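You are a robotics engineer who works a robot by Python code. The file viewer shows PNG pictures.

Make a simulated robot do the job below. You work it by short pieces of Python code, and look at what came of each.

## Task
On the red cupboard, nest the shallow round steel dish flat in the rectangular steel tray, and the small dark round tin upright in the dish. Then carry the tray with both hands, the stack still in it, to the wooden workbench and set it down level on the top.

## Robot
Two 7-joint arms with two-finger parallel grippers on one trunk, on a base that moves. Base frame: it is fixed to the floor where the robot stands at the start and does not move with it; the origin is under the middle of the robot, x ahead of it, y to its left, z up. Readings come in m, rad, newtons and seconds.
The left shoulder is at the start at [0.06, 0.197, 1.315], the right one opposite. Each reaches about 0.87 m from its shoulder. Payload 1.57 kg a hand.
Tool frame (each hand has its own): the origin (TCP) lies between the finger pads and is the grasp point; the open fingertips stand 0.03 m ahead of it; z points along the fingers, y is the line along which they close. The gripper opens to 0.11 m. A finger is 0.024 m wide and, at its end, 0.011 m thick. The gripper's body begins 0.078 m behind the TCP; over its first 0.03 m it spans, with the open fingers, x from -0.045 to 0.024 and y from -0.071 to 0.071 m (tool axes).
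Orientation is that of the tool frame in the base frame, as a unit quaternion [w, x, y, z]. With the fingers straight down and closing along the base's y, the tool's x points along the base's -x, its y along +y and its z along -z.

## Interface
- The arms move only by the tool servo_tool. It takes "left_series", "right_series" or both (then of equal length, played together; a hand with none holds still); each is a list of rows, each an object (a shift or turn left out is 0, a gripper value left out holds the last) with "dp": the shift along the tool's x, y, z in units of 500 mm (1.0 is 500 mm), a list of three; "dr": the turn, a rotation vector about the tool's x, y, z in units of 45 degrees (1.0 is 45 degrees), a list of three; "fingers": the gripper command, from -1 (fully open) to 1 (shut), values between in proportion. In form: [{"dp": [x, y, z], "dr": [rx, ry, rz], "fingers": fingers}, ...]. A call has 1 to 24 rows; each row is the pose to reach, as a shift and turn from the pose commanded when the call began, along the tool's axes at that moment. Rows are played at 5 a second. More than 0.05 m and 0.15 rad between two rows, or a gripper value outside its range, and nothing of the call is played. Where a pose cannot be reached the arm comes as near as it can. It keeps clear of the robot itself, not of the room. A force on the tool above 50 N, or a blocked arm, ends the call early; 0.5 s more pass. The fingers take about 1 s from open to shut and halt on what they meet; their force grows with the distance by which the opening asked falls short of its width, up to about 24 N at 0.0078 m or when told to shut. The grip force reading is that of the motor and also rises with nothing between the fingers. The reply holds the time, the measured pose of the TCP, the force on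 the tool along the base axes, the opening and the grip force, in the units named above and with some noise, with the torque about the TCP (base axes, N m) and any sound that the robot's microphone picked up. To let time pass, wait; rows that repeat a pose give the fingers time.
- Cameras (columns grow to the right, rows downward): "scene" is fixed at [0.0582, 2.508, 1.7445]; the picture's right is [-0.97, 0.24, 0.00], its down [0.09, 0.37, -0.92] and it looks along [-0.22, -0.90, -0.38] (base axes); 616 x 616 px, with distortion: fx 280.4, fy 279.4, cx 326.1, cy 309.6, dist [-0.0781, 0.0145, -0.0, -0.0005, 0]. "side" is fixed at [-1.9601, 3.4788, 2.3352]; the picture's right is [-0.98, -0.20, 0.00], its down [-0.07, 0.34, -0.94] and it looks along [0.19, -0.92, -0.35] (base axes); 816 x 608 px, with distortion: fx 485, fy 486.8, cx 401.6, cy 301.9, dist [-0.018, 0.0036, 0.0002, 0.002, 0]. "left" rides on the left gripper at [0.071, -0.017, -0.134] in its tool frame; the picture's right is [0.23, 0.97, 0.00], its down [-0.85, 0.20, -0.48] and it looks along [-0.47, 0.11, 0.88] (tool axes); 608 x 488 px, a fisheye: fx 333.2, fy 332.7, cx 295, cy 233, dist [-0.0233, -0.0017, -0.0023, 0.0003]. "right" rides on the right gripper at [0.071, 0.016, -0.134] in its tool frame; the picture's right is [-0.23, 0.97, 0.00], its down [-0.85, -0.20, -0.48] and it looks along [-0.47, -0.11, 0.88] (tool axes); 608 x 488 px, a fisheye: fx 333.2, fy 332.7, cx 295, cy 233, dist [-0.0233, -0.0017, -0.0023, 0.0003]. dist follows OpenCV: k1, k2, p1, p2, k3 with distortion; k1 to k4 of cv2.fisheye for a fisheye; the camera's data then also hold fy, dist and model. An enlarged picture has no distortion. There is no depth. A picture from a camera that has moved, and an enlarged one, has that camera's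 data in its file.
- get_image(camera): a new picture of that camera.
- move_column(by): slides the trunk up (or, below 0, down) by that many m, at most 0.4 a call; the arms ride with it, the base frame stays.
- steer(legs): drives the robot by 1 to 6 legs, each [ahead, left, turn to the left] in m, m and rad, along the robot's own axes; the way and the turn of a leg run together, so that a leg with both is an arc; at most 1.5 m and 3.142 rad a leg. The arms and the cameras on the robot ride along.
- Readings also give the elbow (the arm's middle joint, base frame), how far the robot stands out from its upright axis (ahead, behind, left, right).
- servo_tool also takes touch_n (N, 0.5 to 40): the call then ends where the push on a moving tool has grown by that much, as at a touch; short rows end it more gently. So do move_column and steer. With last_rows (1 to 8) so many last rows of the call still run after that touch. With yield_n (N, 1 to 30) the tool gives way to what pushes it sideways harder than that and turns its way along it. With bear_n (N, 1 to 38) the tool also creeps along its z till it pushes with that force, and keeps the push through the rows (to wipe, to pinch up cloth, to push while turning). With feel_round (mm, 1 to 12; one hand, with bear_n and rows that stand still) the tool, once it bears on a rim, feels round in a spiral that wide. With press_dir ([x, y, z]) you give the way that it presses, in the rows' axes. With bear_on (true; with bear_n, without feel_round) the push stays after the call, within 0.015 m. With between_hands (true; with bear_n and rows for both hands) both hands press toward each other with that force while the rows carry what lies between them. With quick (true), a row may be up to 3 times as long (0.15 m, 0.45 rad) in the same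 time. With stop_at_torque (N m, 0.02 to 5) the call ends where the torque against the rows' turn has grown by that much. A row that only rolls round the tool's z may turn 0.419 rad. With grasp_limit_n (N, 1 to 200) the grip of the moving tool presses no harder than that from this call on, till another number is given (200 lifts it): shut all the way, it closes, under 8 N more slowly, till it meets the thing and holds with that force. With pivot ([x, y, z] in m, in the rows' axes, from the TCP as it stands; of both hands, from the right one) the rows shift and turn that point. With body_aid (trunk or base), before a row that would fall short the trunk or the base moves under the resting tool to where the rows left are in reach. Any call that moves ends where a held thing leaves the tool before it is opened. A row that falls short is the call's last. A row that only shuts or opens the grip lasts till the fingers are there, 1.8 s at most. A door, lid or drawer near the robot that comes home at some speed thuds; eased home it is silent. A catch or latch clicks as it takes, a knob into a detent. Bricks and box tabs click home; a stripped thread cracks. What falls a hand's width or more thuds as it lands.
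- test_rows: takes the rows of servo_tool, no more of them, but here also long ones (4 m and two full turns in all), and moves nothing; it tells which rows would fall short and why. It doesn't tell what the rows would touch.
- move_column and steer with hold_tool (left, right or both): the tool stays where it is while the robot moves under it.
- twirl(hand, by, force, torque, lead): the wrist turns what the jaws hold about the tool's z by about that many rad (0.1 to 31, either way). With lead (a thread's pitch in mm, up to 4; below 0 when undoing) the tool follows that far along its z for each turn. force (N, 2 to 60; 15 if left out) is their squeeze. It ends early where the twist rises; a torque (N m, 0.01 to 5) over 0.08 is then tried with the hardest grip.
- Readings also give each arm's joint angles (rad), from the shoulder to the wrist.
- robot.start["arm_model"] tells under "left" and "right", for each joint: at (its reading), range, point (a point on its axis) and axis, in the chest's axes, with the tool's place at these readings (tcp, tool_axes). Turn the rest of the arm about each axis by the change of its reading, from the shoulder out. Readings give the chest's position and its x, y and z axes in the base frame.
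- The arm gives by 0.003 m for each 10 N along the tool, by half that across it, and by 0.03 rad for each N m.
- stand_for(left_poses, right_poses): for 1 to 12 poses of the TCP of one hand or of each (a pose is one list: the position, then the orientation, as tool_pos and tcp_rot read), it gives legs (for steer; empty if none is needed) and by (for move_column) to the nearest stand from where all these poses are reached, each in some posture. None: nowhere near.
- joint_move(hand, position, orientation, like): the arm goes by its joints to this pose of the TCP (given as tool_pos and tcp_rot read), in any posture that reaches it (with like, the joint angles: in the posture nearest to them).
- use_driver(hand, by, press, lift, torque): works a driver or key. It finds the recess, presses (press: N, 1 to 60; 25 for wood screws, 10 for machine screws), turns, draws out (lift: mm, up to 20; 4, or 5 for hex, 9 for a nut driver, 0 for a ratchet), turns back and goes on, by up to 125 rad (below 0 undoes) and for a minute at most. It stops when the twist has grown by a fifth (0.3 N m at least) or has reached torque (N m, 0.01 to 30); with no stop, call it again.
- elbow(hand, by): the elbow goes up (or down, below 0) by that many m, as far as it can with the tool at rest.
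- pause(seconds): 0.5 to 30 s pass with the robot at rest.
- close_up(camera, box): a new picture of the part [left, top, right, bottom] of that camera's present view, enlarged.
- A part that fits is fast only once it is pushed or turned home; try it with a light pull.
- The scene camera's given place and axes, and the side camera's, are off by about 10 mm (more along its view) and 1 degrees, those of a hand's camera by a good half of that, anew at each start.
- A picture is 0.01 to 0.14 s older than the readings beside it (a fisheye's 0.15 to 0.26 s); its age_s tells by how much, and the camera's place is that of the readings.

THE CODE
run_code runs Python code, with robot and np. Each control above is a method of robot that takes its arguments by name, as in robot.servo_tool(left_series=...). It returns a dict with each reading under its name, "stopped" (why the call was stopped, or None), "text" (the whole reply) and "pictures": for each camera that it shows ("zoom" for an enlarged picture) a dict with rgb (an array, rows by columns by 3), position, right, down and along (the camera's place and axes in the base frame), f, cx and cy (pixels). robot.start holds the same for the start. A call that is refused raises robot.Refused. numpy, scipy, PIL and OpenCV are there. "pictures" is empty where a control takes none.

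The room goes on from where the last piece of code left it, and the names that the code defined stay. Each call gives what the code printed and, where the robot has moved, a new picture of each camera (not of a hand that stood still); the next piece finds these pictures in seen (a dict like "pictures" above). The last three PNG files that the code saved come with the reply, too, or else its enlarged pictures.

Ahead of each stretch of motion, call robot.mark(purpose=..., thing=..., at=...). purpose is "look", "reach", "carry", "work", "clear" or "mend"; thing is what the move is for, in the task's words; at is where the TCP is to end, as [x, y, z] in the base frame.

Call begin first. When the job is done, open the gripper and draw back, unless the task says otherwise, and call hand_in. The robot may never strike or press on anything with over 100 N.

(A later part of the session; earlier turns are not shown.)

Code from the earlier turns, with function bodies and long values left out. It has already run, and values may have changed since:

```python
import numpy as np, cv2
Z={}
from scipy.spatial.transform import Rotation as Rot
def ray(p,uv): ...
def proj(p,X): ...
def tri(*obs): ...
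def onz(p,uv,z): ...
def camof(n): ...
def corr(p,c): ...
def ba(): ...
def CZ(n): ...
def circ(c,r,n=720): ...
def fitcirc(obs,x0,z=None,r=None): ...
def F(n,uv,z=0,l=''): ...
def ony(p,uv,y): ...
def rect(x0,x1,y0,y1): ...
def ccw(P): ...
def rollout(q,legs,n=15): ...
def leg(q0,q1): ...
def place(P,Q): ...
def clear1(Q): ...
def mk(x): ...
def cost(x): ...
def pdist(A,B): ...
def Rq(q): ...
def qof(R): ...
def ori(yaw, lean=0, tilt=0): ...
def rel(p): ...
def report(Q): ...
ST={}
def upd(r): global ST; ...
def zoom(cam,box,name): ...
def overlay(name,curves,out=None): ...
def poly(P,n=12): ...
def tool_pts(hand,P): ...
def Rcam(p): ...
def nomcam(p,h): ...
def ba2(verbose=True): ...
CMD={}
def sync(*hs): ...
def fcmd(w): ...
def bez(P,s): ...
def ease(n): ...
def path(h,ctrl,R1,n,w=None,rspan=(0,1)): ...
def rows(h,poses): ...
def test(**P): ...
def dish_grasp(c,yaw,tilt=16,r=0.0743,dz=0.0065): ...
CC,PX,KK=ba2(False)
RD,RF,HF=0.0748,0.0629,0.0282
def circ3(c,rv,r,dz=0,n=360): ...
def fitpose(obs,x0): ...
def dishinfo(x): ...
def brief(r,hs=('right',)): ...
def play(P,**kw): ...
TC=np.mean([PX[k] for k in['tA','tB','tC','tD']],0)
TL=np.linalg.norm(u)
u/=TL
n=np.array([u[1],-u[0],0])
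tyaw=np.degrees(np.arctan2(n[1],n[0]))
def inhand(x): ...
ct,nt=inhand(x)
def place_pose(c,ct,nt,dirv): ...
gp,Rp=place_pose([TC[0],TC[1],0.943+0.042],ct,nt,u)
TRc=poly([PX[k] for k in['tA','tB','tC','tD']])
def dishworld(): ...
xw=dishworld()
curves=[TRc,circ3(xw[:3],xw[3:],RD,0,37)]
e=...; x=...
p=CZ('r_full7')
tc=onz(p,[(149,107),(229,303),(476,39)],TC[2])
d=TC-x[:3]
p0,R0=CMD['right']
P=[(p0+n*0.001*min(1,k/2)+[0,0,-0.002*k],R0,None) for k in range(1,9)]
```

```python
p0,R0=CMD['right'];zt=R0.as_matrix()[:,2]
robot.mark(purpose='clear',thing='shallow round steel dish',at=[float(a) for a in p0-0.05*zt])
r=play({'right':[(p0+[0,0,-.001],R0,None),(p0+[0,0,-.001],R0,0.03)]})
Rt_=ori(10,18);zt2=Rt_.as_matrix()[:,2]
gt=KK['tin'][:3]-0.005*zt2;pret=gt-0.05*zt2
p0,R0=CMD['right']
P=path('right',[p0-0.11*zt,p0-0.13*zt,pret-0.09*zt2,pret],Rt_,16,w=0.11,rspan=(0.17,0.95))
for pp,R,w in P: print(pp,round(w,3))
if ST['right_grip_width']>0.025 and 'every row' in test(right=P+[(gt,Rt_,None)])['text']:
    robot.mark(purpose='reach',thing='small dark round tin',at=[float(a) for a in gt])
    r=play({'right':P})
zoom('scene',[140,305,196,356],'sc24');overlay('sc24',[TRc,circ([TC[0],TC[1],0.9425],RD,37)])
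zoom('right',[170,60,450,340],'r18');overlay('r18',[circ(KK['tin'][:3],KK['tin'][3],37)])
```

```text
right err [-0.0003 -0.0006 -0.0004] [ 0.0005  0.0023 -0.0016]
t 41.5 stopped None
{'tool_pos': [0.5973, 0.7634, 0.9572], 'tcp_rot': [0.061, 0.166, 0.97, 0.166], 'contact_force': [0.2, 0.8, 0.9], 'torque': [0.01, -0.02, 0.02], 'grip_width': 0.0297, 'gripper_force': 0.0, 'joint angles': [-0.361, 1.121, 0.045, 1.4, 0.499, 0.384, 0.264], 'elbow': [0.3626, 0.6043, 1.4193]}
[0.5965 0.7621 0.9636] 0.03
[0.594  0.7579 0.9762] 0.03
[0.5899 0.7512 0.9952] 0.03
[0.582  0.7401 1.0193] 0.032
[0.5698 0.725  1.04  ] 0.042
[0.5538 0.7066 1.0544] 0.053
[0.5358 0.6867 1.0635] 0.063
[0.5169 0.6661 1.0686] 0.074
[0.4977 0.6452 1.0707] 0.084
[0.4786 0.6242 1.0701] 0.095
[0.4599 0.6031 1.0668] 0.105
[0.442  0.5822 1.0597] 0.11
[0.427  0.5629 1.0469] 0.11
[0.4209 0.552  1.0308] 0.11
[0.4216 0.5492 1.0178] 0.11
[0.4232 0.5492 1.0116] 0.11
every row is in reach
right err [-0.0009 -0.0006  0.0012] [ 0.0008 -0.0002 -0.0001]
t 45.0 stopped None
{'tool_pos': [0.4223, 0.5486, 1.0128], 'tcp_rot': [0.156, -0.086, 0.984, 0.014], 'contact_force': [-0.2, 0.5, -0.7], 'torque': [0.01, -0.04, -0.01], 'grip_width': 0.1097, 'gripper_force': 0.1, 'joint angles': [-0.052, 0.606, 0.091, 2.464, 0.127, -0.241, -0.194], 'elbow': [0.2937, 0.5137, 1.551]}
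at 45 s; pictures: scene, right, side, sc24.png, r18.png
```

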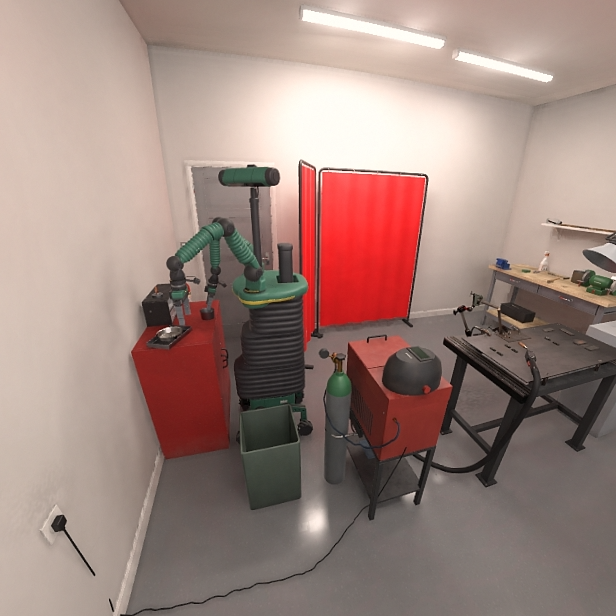

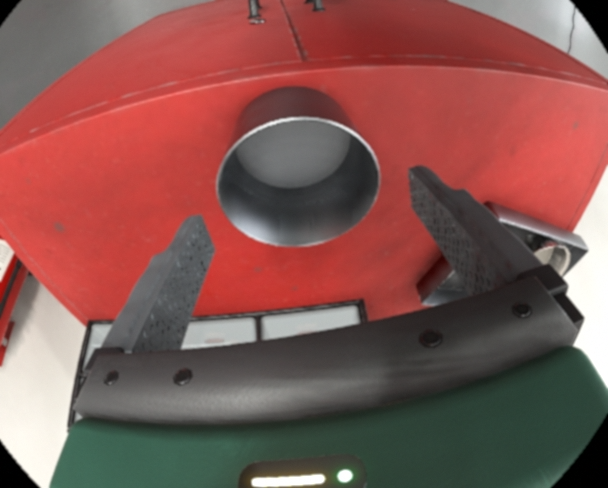

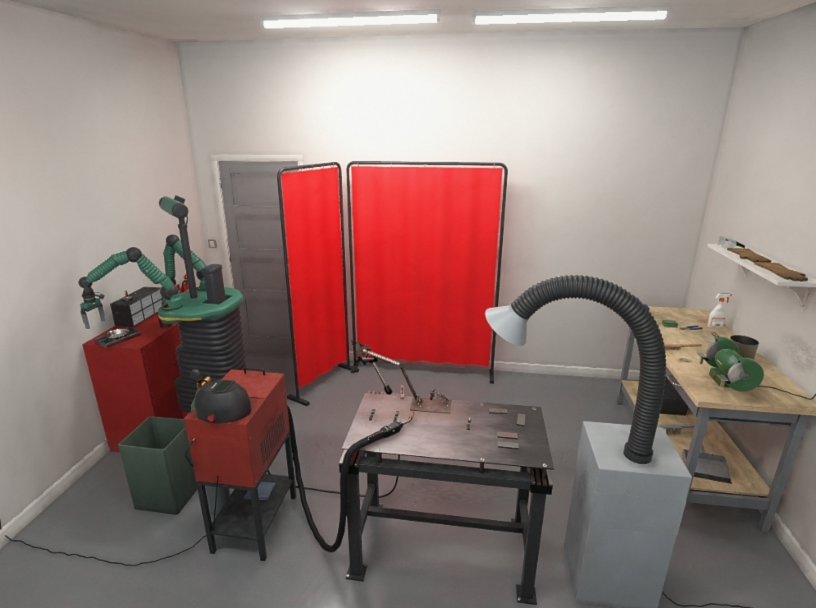

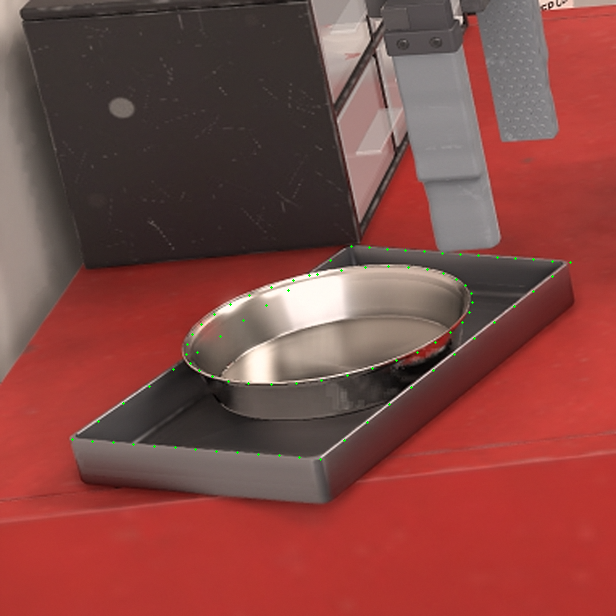

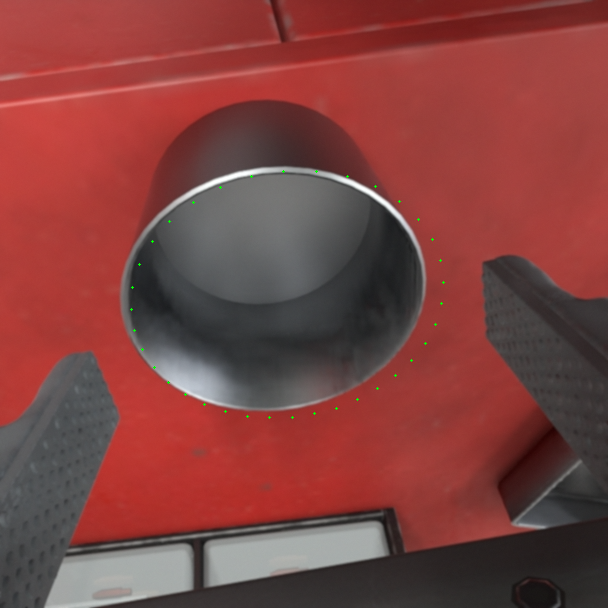

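```python
rim=[(120,295),(427,278),(280,166),(262,411),(170,204),(385,198),(165,378),(385,366)]
k,e=fitcirc([(CZ('r18'),rim)],KK['tin'],r=0.0498);print(k,e)
k2,e=fitcirc([(CZ('r18'),rim)],KK['tin'],z=0.9593);print(k2,e)
Rt=Rq(ST['right_tcp_rot']);pt=np.array(ST['right_tool_pos'])
print(Rt.inv().apply(k[:3]-pt),Rt.inv().apply(k2[:3]-pt),Rt.inv().apply(KK['tin'][:3]-pt))
print('cam in tool',Rt.inv().apply(Z['r18']['position']-pt),(Rt.inv().as_matrix()@Rcam(Z['r18'])).T)
T=tool_pts('right',[[sx*.0115,sy*.055,.029] for sx in(1,-1) for sy in(1,-1)]);print(proj(CZ('r18'),T))
zoom('scene',[190,290,226,326],'sc25');overlay('sc25',[circ(KK['tin'][:3],KK['tin'][3],37),T])
zoom('left',[0,60,100,160],'l11');overlay('l11',[circ(KK['tin'][:3],KK['tin'][3],37),T])
```

```text
[0.4407 0.5484 0.9546 0.0498] [-0.8 -0.   0.3 -0.7  0.1 -0.1  1.2  0.   0. ]
[0.4368 0.5481 0.9593 0.0483] [-0.8 -0.   0.3 -0.7  0.1 -0.1  1.2  0.  -0. ]
[ 0.0008 -0.0035  0.061 ] [ 0.003  -0.003   0.0553] [-0.0006  0.0003  0.0565]
cam in tool [ 0.072   0.0167 -0.1325] [[-0.2258  0.9742  0.0018]
 [-0.8565 -0.1976 -0.4768]
 [-0.4641 -0.1092  0.879 ]]
[[483.6302 269.2571]
 [ 92.0583 357.4141]
 [489.1178 346.2857]
 [120.2541 423.8634]]
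at 45 s; pictures: sc25.png, l11.png
```

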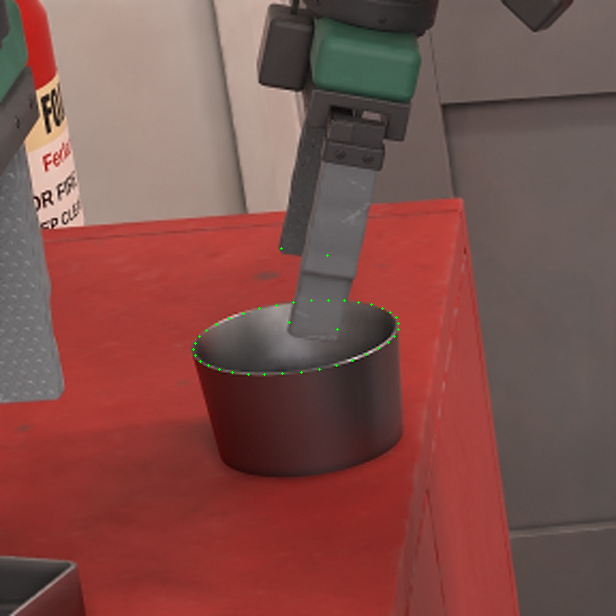

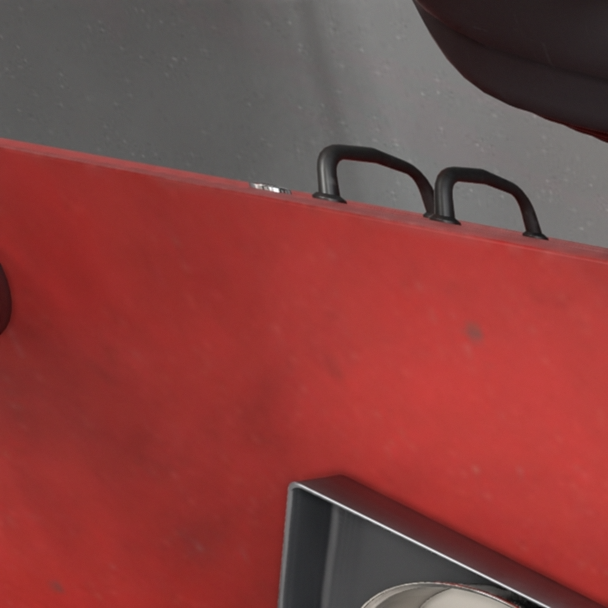

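```python
p0,R0=CMD['right']
gt=p0+R0.apply([0.001,-0.003,0.053])
r=play({'right':path('right',[p0+R0.apply([0.001,-0.0035,0.005]),p0+R0.apply([0.001,-0.003,0.02]),gt],None,7)})
zoom('scene',[190,290,226,326],'sc26');overlay('sc26',[circ(KK['tin'][:3],KK['tin'][3],37)])
zoom('right',[170,100,450,380],'r19')
```

```text
right err [-0.0017  0.0019  0.0003] [ 0.0009  0.0018 -0.002 ]
t 46.7 stopped None
{'tool_pos': [0.4373, 0.5508, 0.9612], 'tcp_rot': [0.155, -0.085, 0.984, 0.014], 'contact_force': [0.7, -0.4, 0.6], 'torque': [0.01, -0.01, -0.01], 'grip_width': 0.1097, 'gripper_force': 0.0, 'joint angles': [-0.051, 0.81, 0.086, 2.347, 0.113, -0.33, -0.195], 'elbow': [0.3344, 0.5123, 1.5044]}
at 47 s; pictures: scene, right, side, sc26.png, r19.png
```

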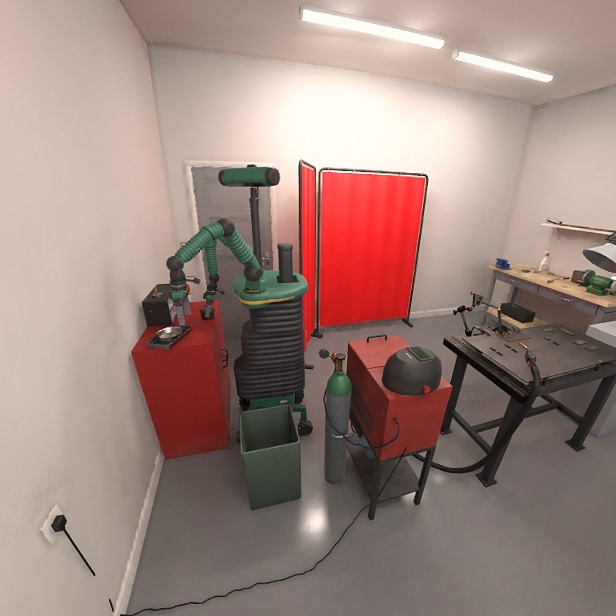

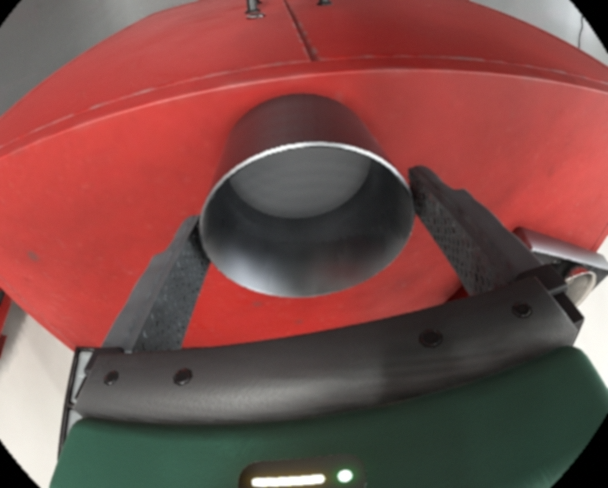

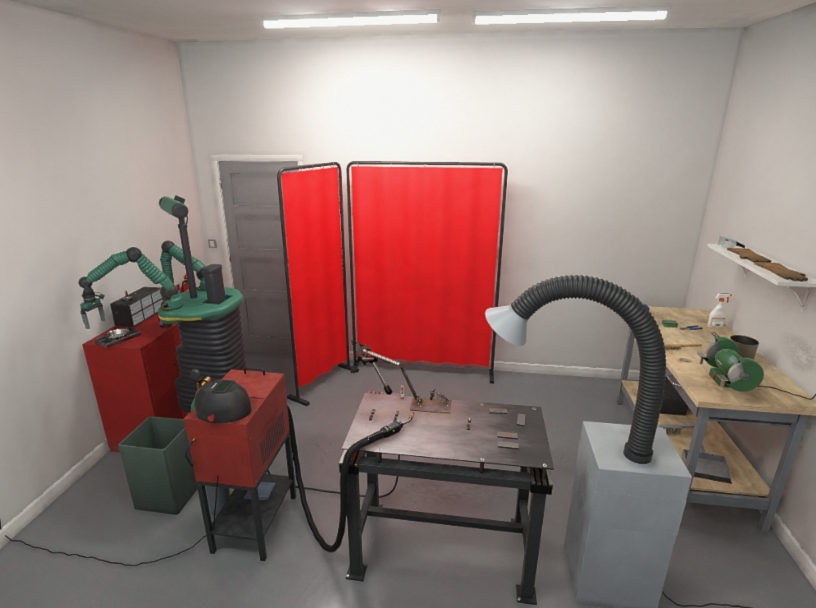

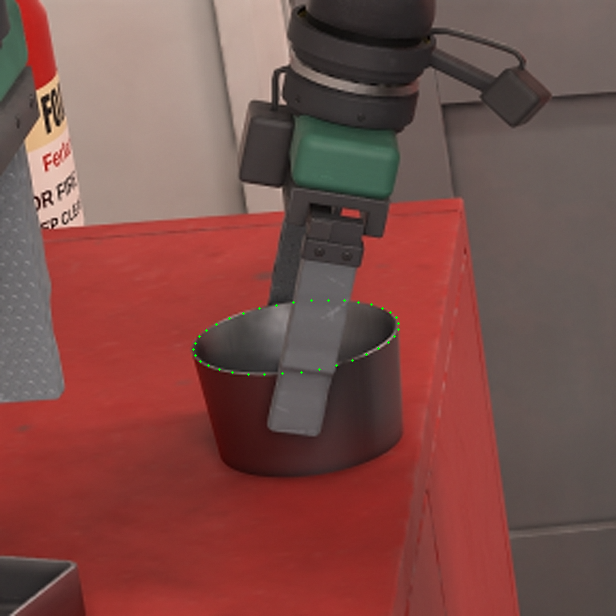

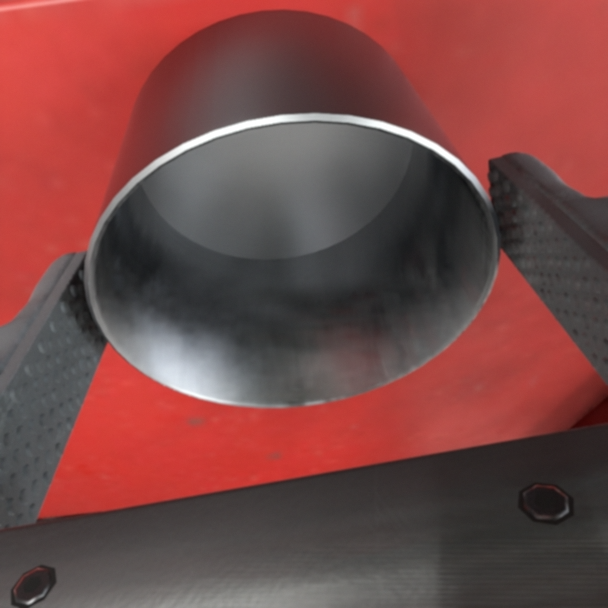

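```python
p0,R0=CMD['right']
r=play({'right':[(p0,R0,0.0)]})
DC=np.array([0.6275,0.8352,0.9425])
Rq2=Rot.from_euler('z',15,degrees=True)*R0
off=Rot.from_euler('z',15,degrees=True).apply(p0-[0.4395,0.550,0.897])
gq=np.array([DC[0],DC[1],0.9142])+off;print(gq)
P=path('right',[p0+[0,0,0.12],p0+[0.05,0.09,0.10],gq+[-0.02,-0.03,0.085],gq+[0,0,0.09],gq+[0,0,0.028]],Rq2,17,rspan=(0.15,0.85))
for pp,R,w in P: print(pp,round(np.linalg.norm((pp-gq)[:2]),3))
if 0.09<ST['right_grip_width']<0.103 and 'every row' in test(right=P+[(gq,Rq2,None)])['text']:
    robot.mark(purpose='carry',thing='small dark round tin',at=[float(a) for a in gq])
    r=play({'right':P})
    cv=[circ([DC[0],DC[1],ST['right_tool_pos'][2]-0.002],0.0498,37)]
    zoom('scene',[140,300,196,351],'sc27');overlay('sc27',cv)
    zoom('side',[92,303,146,353],'si27');overlay('si27',cv)
    zoom('left',[0,120,180,300],'l12');overlay('l12',cv+[circ(DC,RD,37)])
```

```text
right err [-0.0016  0.0016  0.0003] [-0.0037  0.0053 -0.0006]
t 47.8 stopped None
{'tool_pos': [0.4374, 0.5505, 0.9612], 'tcp_rot': [0.153, -0.086, 0.984, 0.012], 'contact_force': [-0.7, -0.1, 0.7], 'mean force': [-0.13, -0.14, 0.15], 'torque': [0.01, -0.02, -0.01], 'grip_width': 0.097, 'gripper_force': 23.7, 'joint angles': [-0.052, 0.81, 0.084, 2.346, 0.115, -0.325, -0.195], 'elbow': [0.3313, 0.5115, 1.5016]}
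[0.6273 0.834  0.9781]
[0.439  0.549  0.9677] 0.342
[0.4397 0.5502 0.9818] 0.34
[0.4426 0.5552 1.0025] 0.334
[0.4512 0.5695 1.0258] 0.318
[0.4652 0.5921 1.042 ] 0.291
[0.4813 0.6174 1.0512] 0.261
[0.4981 0.6433 1.0564] 0.23
[0.5152 0.6693 1.0593] 0.199
[0.5325 0.6954 1.0607] 0.168
[0.55   0.7213 1.061 ] 0.137
[0.5676 0.7472 1.0602] 0.105
[0.5852 0.773  1.058 ] 0.074
[0.6028 0.7985 1.0533] 0.043
[0.6181 0.8207 1.0432] 0.016
[0.6257 0.8316 1.0268] 0.003
[0.6271 0.8338 1.0129] 0.0
[0.6273 0.834  1.0061] 0.0
every row is in reach
right err [ 0.001   0.0013 -0.0018] [-0.0039  0.0005  0.    ]
t 52.1 stopped None
{'tool_pos': [0.6283, 0.8353, 1.0043], 'tcp_rot': [0.152, -0.214, 0.964, 0.032], 'contact_force': [-1.8, 0.9, 0.1], 'torque': [-0.02, 0.01, 0.02], 'grip_width': 0.097, 'gripper_force': 23.6, 'joint angles': [-0.475, 1.164, 0.187, 1.105, -0.358, 0.59, 0.349], 'elbow': [0.3477, 0.6393, 1.4048]}
at 52 s; pictures: scene, right, side, sc27.png, si27.png, l12.png
```

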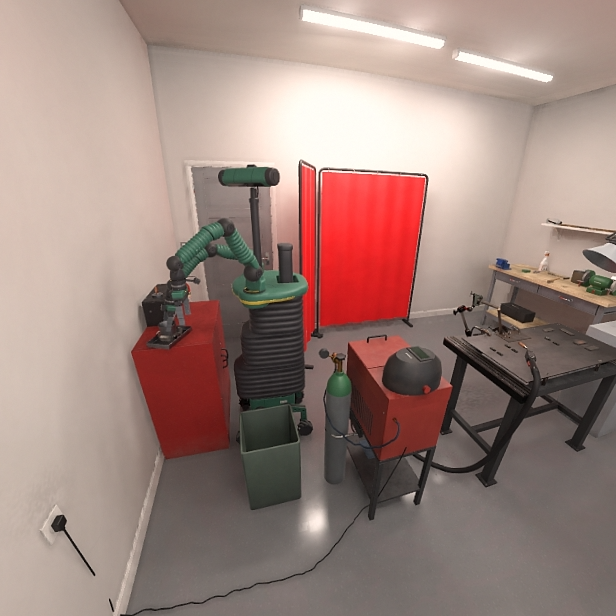

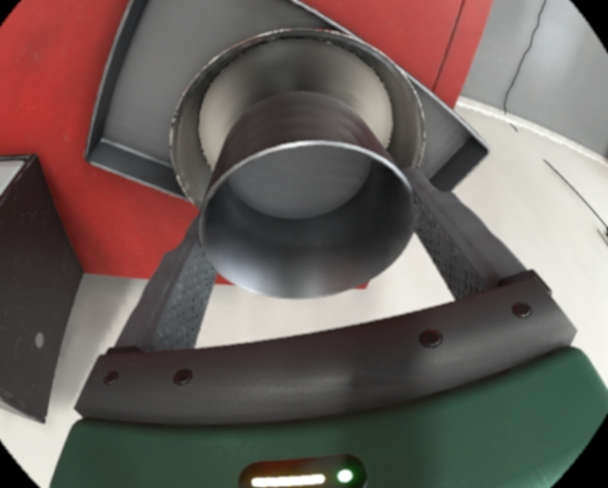

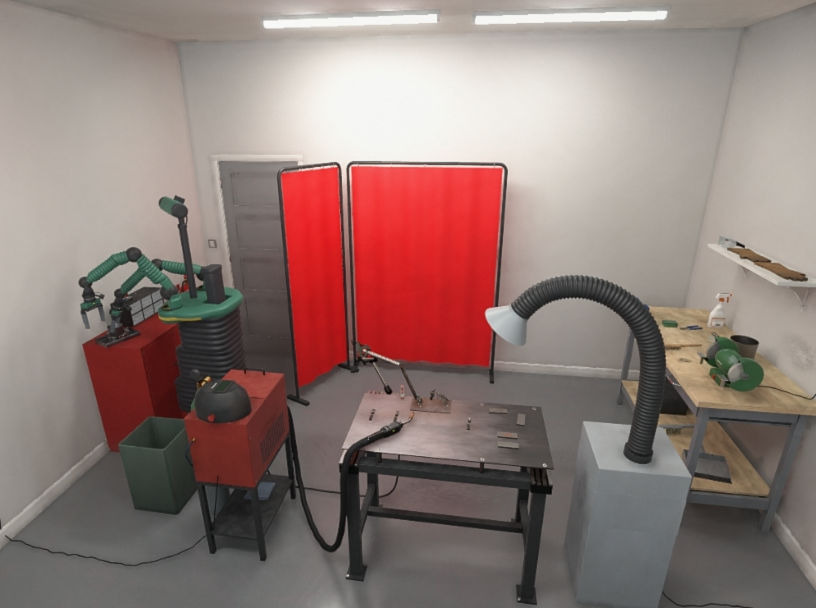

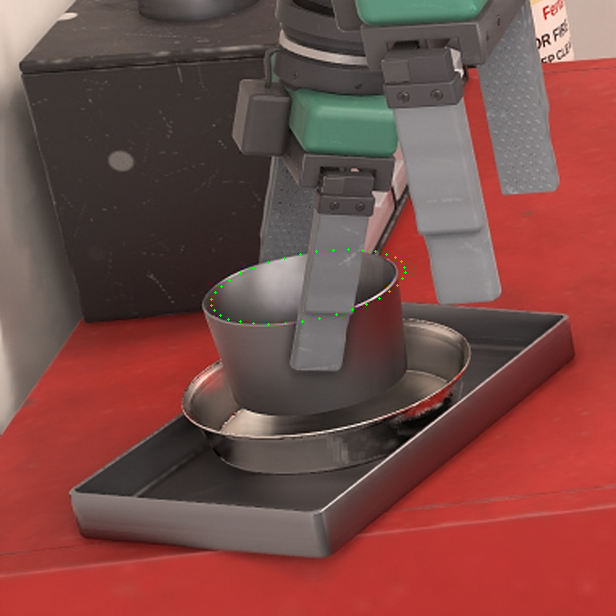

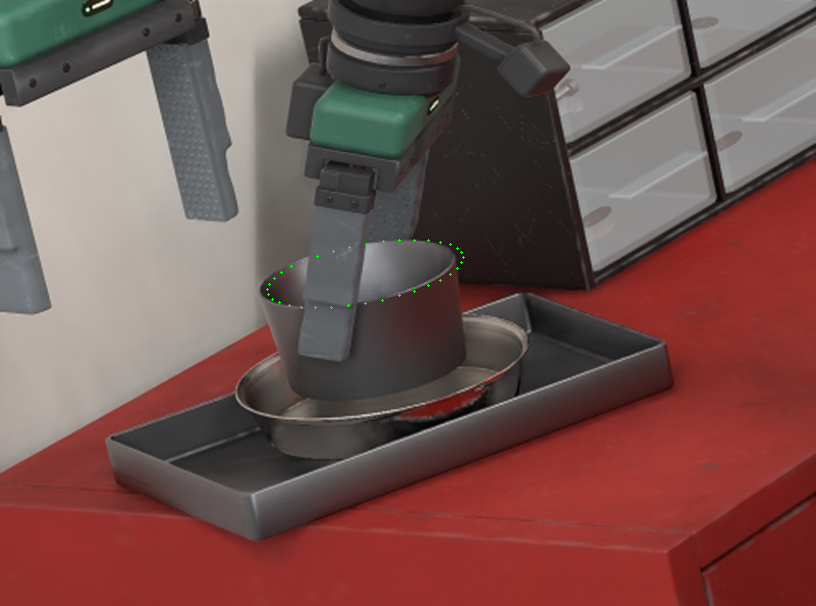

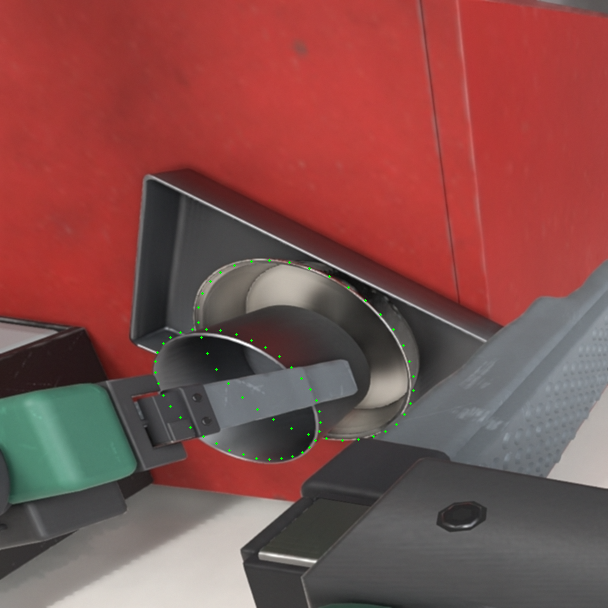

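```python
p0,R0=CMD['right']
P=[(p0+np.array([-0.003,-0.0005,0])*min(1,dz/0.01)+[0,0,-dz],R0,None) for dz in(.005,.01,.015,.019,.022,.024,.026,.028,.030,.032)]
r=play({'right':P},touch_n=3)
cv=[circ([DC[0],DC[1],0.9765],0.0498,37)]
zoom('scene',[140,300,196,351],'sc27');overlay('sc27',cv+[TRc])
zoom('side',[92,303,146,353],'si27');overlay('si27',cv+[TRc])
```

```text
right err [-0.0004  0.0001  0.0063] [-0.0039  0.0005  0.    ]
t 54.5 stopped stopped in row 10 (right hand): the force on the tool changed by as much as was asked; the commanded pose now lies on the row's line, as far along as the tool got
{'tool_pos': [0.6239, 0.8336, 0.9804], 'tcp_rot': [0.152, -0.214, 0.964, 0.032], 'contact_force': [0.3, 0.3, -1.2], 'torque': [-0.01, 0.0, 0.0], 'grip_width': 0.097, 'gripper_force': 24.0, 'joint angles': [-0.485, 1.21, 0.173, 1.101, -0.365, 0.546, 0.361], 'elbow': [0.3522, 0.6433, 1.393]}
  > stopped in row 10 (right hand): the force on the tool changed by as much as was asked; the commanded pose now lies on the row's line, as far along as the tool got
at 55 s; pictures: scene, right, side, sc27.png, si27.png
```

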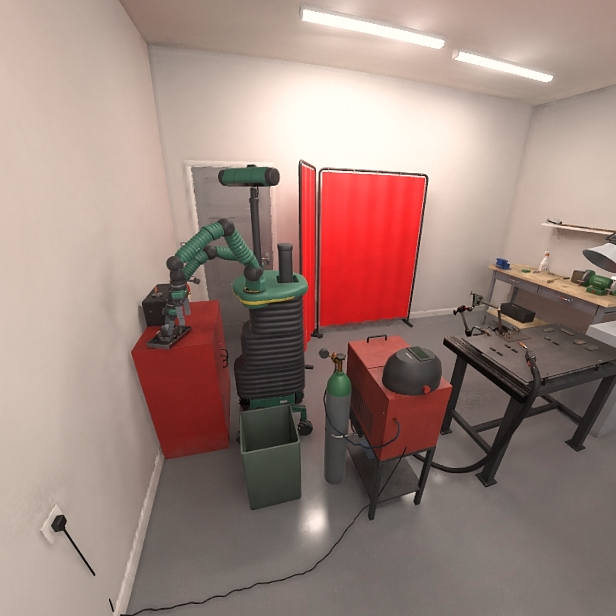

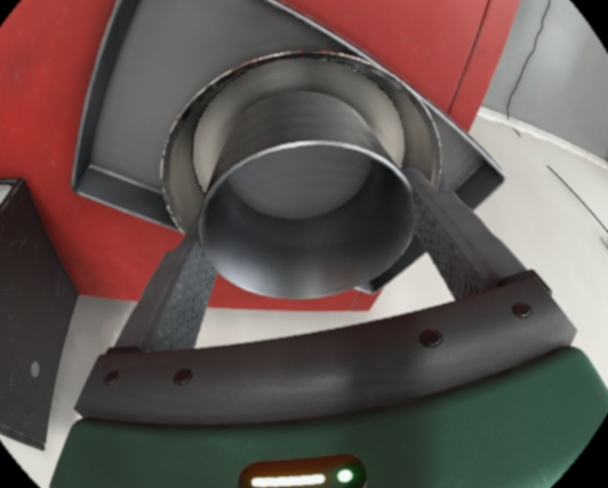

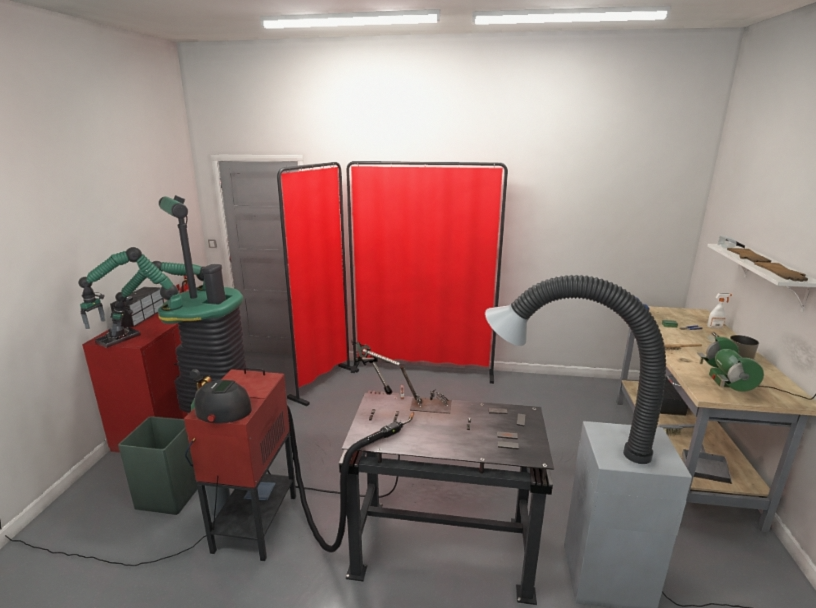

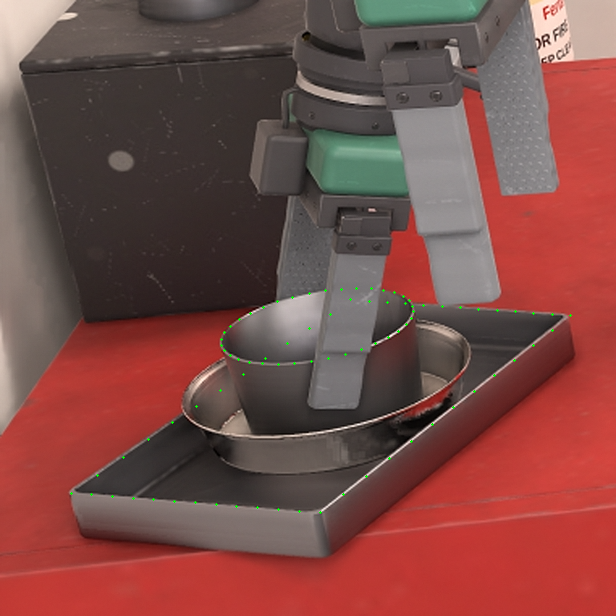

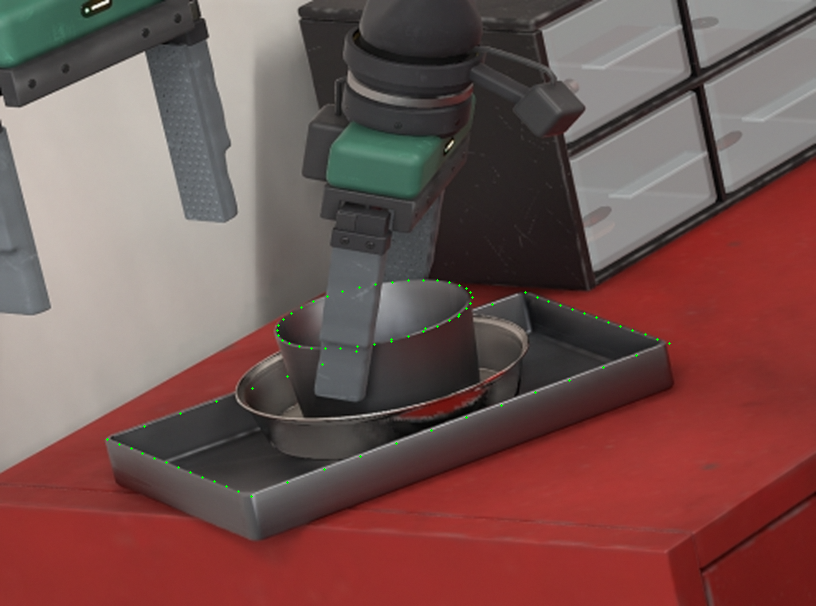

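```python
p0,R0=CMD['right'];zt=R0.as_matrix()[:,2]
robot.mark(purpose='clear',thing='small dark round tin',at=[float(a) for a in p0-0.05*zt])
r=play({'right':[(p0+[0,0,-.001],R0,None),(p0+[0,0,-.001],R0,0.11)]})
sync('left')
RT=ori(tyaw,15);zT=RT.as_matrix()[:,2]
G={h:np.array([TC[0],TC[1],0.917])+s*(TL/2-0.001)*u-0.0195*zT for h,s in(('left',1),('right',-1))}
p0,R0=CMD['right']
PR=path('right',[p0-0.09*zt,p0-0.10*zt,G['right']-0.135*zT,G['right']-0.055*zT],RT,18,w=0.032,rspan=(0.27,0.95))
PL=path('left',[G['left']-0.17*zT+0.02*u,G['left']-0.055*zT],RT,18,w=0.032)
for (pp,R,w),(pl,_,_) in zip(PR,PL): print(pp,round(w,3),np.round(np.degrees((R*R0.inv()).as_rotvec()[2]),1),pl)
if ST['right_grip_width']>0.108 and 'every row' in test(right=PR+[(G['right'],RT,None)],left=PL+[(G['left'],RT,None)])['text']:
    robot.mark(purpose='reach',thing='rectangular steel tray',at=[float(a) for a in G['right']])
    r=play({'right':PR,'left':PL})
    for h in('left','right'):
        zoom(h,[170,30,450,310],h[0]+'20');overlay(h[0]+'20',[TRc,circ(DC,RD,37)])
    T=np.vstack([tool_pts(h,[[sx*.0115,sy*.016,.029] for sx in(1,-1) for sy in(1,-1)]) for h in('left','right')])
    zoom('side',[92,303,146,353],'si28');overlay('si28',cv+[TRc,T])
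```

```text
right err [ 0.0009  0.0005 -0.0019] [-0.0005  0.0022 -0.0004]
t 55.2 stopped None
{'tool_pos': [0.6248, 0.8341, 0.9775], 'tcp_rot': [0.151, -0.214, 0.965, 0.032], 'contact_force': [-0.9, 0.1, -0.9], 'torque': [-0.02, 0.01, 0.02], 'grip_width': 0.1098, 'gripper_force': 0.1, 'joint angles': [-0.485, 1.216, 0.175, 1.091, -0.365, 0.553, 0.36], 'elbow': [0.3525, 0.6445, 1.3908]}
[0.623  0.8332 0.9824] 0.11 0.0 [0.4253 1.1852 1.2045]
[0.6212 0.8324 0.9886] 0.11 0.0 [0.4334 1.1773 1.2002]
[0.6184 0.8311 0.9979] 0.11 0.0 [0.4457 1.1653 1.1937]
[0.6146 0.8291 1.0104] 0.11 0.0 [0.4621 1.1492 1.1846]
[0.6099 0.8262 1.0243] 0.11 0.0 [0.4806 1.1311 1.1739]
[0.6045 0.822  1.0377] 0.107 -1.4 [0.499  1.1131 1.1626]
[0.598  0.815  1.0492] 0.096 -6.0 [0.5171 1.0952 1.1508]
[0.5905 0.8046 1.0567] 0.086 -10.7 [0.535  1.0775 1.1383]
[0.5828 0.792  1.0588] 0.076 -15.3 [0.5525 1.06   1.1251]
[0.5761 0.7789 1.0566] 0.065 -19.9 [0.5696 1.0429 1.111 ]
[0.5704 0.7662 1.051 ] 0.055 -24.6 [0.5862 1.0261 1.0958]
[0.566  0.7544 1.0428] 0.045 -29.2 [0.6021 1.0099 1.0793]
[0.5631 0.7442 1.0323] 0.034 -33.8 [0.617  0.9945 1.0612]
[0.5621 0.736  1.0198] 0.032 -38.4 [0.6305 0.9803 1.0411]
[0.5628 0.7309 1.0077] 0.032 -42.5 [0.6406 0.9692 1.0216]
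[0.5642 0.7285 0.9983] 0.032 -45.2 [0.6466 0.9622 1.0057]
[0.5655 0.7274 0.992 ] 0.032 -45.2 [0.6497 0.9584 0.9946]
[0.5663 0.7271 0.989 ] 0.032 -45.2 [0.6509 0.9569 0.989 ]
every row is in reach
right err [-0.0013 -0.0015  0.0002] [ 0.0045  0.0022 -0.0016]
left err [0.0005 0.0013 0.0035] [-0.0044  0.002   0.0036]
t 60.0 stopped None
{'tool_pos': [0.565, 0.7256, 0.9892], 'tcp_rot': [0.127, 0.175, 0.976, -0.021], 'contact_force': [-0.4, -0.3, 0.2], 'torque': [0.01, -0.01, 0.02], 'grip_width': 0.0315, 'gripper_force': 0.0, 'joint angles': [-0.48, 0.979, 0.082, 1.545, -0.56, 0.511, 1.344], 'elbow': [0.3281, 0.6297, 1.4581]}
{'tool_pos': [0.6514, 0.9582, 0.9925], 'tcp_rot': [0.128, 0.172, 0.977, -0.025], 'contact_force': [-0.2, -0.1, -0.7], 'torque': [0.0, -0.01, 0.04], 'grip_width': 0.0322, 'gripper_force': 0.0, 'joint angles': [0.295, 1.03, 0.185, 1.429, -0.044, 0.466, -0.522], 'elbow': [0.3621, 0.9677, 1.4447]}
at 60 s; pictures: scene, right, left, side, l20.png, r20.png, si28.png
```

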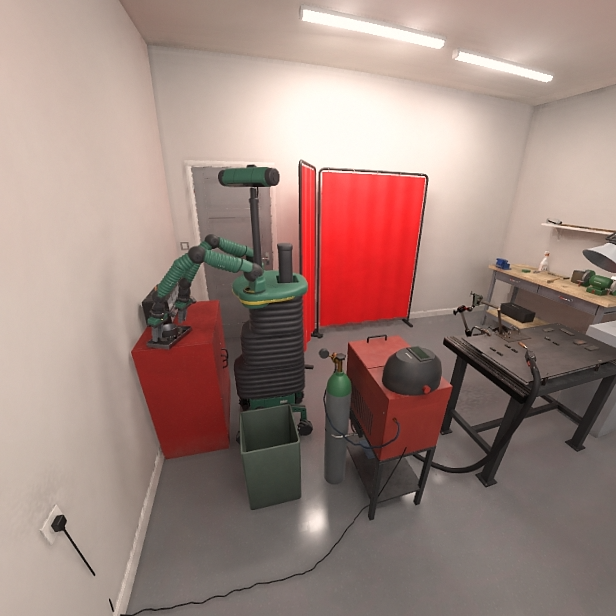

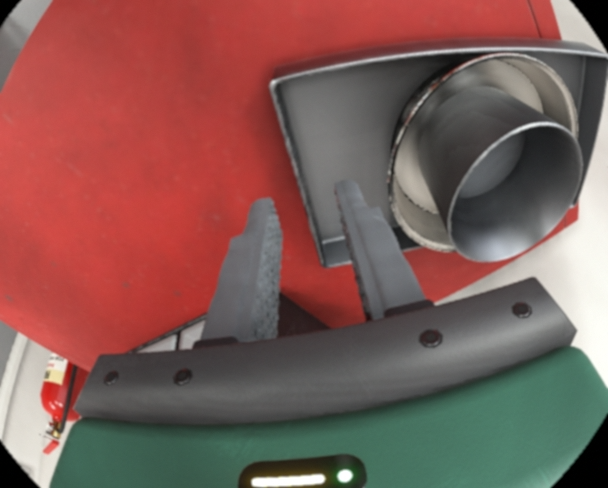

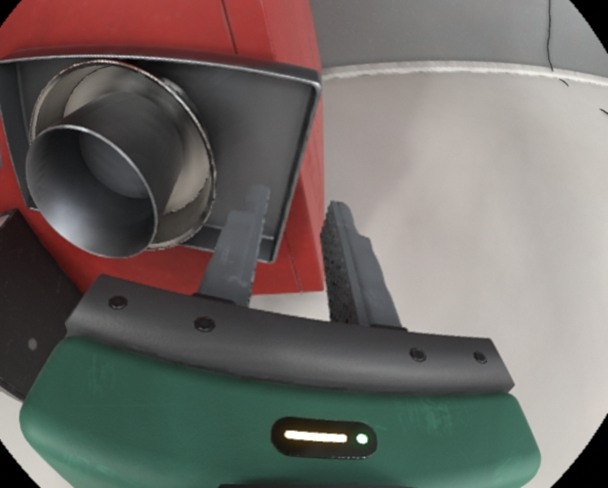

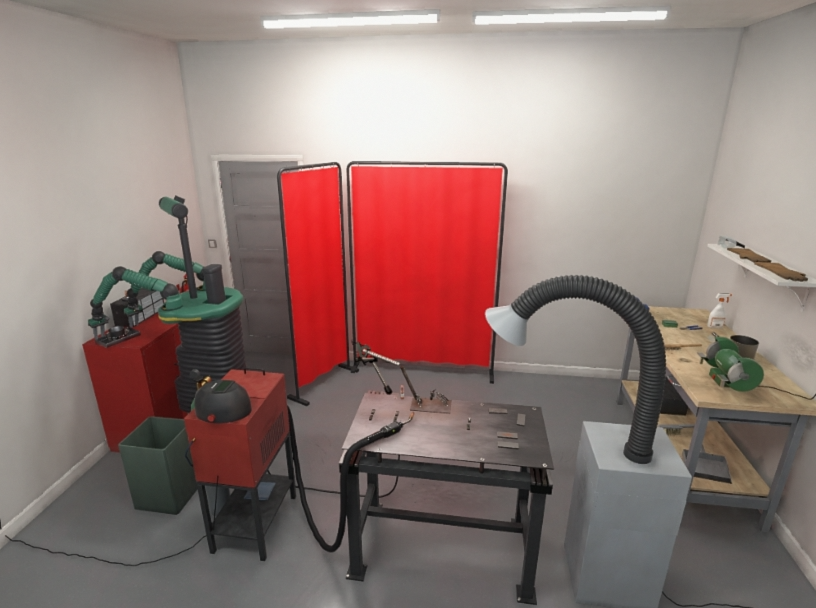

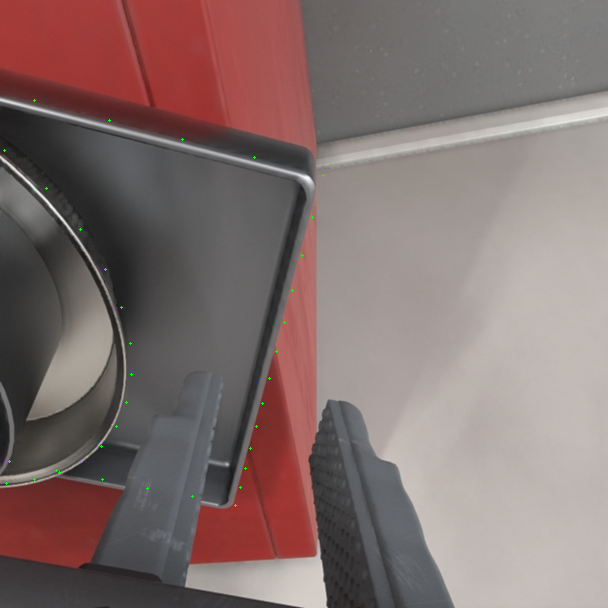

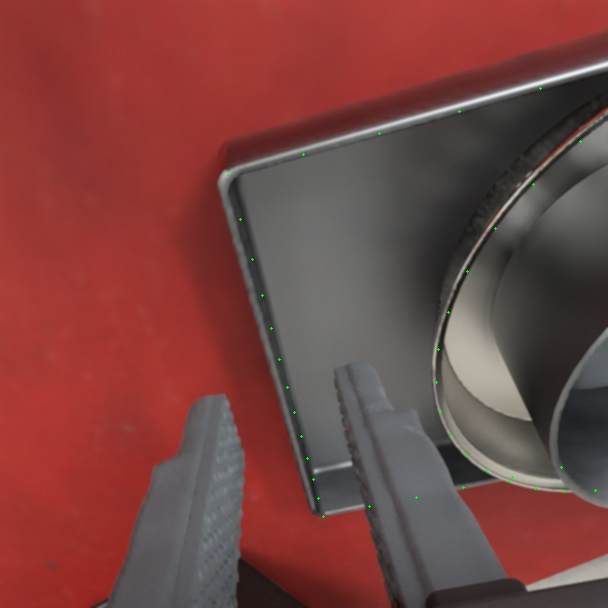

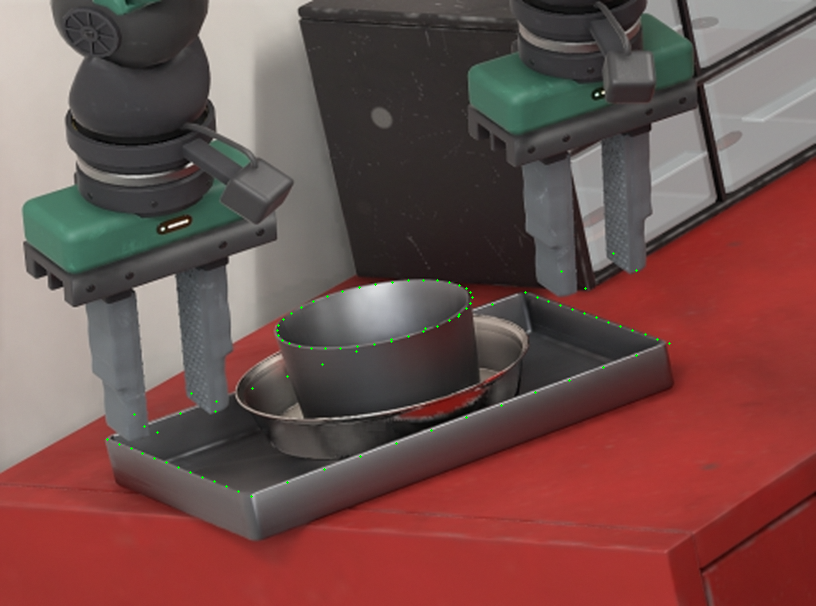

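```python
obs={'left':('l20',(316,181),(232,508),[(307,210),(233,490)]),'right':('r20',(217,174),(314,516),[(228,205),(312,500)])}
for h,(nm,a,b,wl) in obs.items():
    p=CZ(nm)
    for z in(0.924,0.9277,0.931):
        A,B=onz(p,[a,b],z);Wl=onz(p,wl,z);dd=Wl[1]-Wl[0]
        print(h,z,'len',round(np.linalg.norm(A-B),4),'n',round(((A+B)/2-TC)@n,4),'u',(Wl-TC)@u,'yaw',round(np.degrees(np.arctan2(dd[1],dd[0])),2))
    pt=np.array(ST[h+'_tool_pos']);print('tool',(pt+0.0745*zT-TC)@n,(pt-TC)@u,pt[2])
zoom('scene',[140,305,196,356],'sc28');overlay('sc28',[T])
```

```text
left 0.924 len 0.1508 n 0.0048 u [0.1212 0.1215] yaw -20.08
left 0.9277 len 0.1478 n 0.0022 u [0.1209 0.1212] yaw -20.08
left 0.931 len 0.145 n -0.0002 u [0.1206 0.1209] yaw -20.08
tool 4.147058516299848e-05 0.12385794336448645 0.9925
right 0.924 len 0.1507 n 0.002 u [-0.1268 -0.1257] yaw -19.76
right 0.9277 len 0.1474 n -0.0008 u [-0.1265 -0.1254] yaw -19.76
right 0.931 len 0.1445 n -0.0032 u [-0.1262 -0.1252] yaw -19.76
tool -0.0006831719123588751 -0.12426943298332971 0.9892
at 60 s; pictures: sc28.png
```

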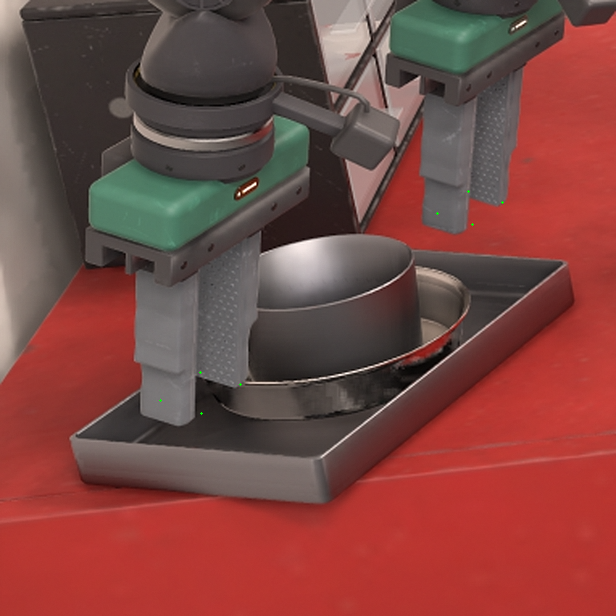

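```python
cl=CMD['left'][0]+0.057*zT-0.003*u;cr=CMD['right'][0]+0.0545*zT-0.001*u
r=play({'left':path('left',[cl],None,7),'right':path('right',[cr],None,7)})
if not r['stopped'] and max(np.linalg.norm(ST[h+'_contact_force']) for h in('left','right'))<2.5:
    r=play({h:[(CMD[h][0],CMD[h][1],0.0)]*2 for h in('left','right')})
zoom('side',[92,303,146,353],'si29');overlay('si29',cv+[TRc])
```

```text
left err [0.0009 0.0008 0.0013] [-0.0044  0.002   0.0036]
right err [-0.0006 -0.0021 -0.0005] [ 0.0045  0.0022 -0.0016]
t 61.7 stopped None
{'tool_pos': [0.6646, 0.9498, 0.9352], 'tcp_rot': [0.128, 0.172, 0.977, -0.025], 'contact_force': [-0.4, -0.3, 1.1], 'torque': [-0.02, -0.01, 0.0], 'grip_width': 0.0321, 'gripper_force': 0.0, 'joint angles': [0.258, 1.199, 0.171, 1.29, -0.051, 0.435, -0.511], 'elbow': [0.3815, 0.963, 1.3913]}
{'tool_pos': [0.5786, 0.7192, 0.9358], 'tcp_rot': [0.127, 0.175, 0.976, -0.021], 'contact_force': [0.7, -0.7, 0.3], 'torque': [0.0, 0.0, -0.01], 'grip_width': 0.0315, 'gripper_force': 0.1, 'joint angles': [-0.476, 1.131, 0.054, 1.436, -0.564, 0.457, 1.339], 'elbow': [0.3458, 0.6321, 1.4135]}
left err [-0.0007  0.0019  0.0031] [ 0.0007 -0.0032  0.0041]
right err [-0.0013 -0.0033  0.001 ] [0.0004 0.0049 0.0017]
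t 62.6 stopped None
{'tool_pos': [0.663, 0.9509, 0.937], 'tcp_rot': [0.13, 0.172, 0.976, -0.022], 'contact_force': [1.4, 2.8, 1.8], 'mean force': [1.03, 1.91, 2.19], 'torque': [-0.12, -0.18, 0.0], 'grip_width': 0.0026, 'gripper_force': 24.6, 'joint angles': [0.262, 1.197, 0.171, 1.295, -0.051, 0.424, -0.513], 'elbow': [0.3805, 0.9655, 1.3949]}
{'tool_pos': [0.5779, 0.718, 0.9373], 'tcp_rot': [0.126, 0.173, 0.976, -0.023], 'contact_force': [-2.0, -3.2, 2.8], 'mean force': [-0.86, -2.07, 1.61], 'torque': [0.09, 0.36, 0.23], 'grip_width': 0.0028, 'gripper_force': 23.8, 'joint angles': [-0.475, 1.133, 0.056, 1.435, -0.565, 0.463, 1.333], 'elbow': [0.3462, 0.6341, 1.4123]}
at 63 s; pictures: scene, right, left, side, si29.png
```

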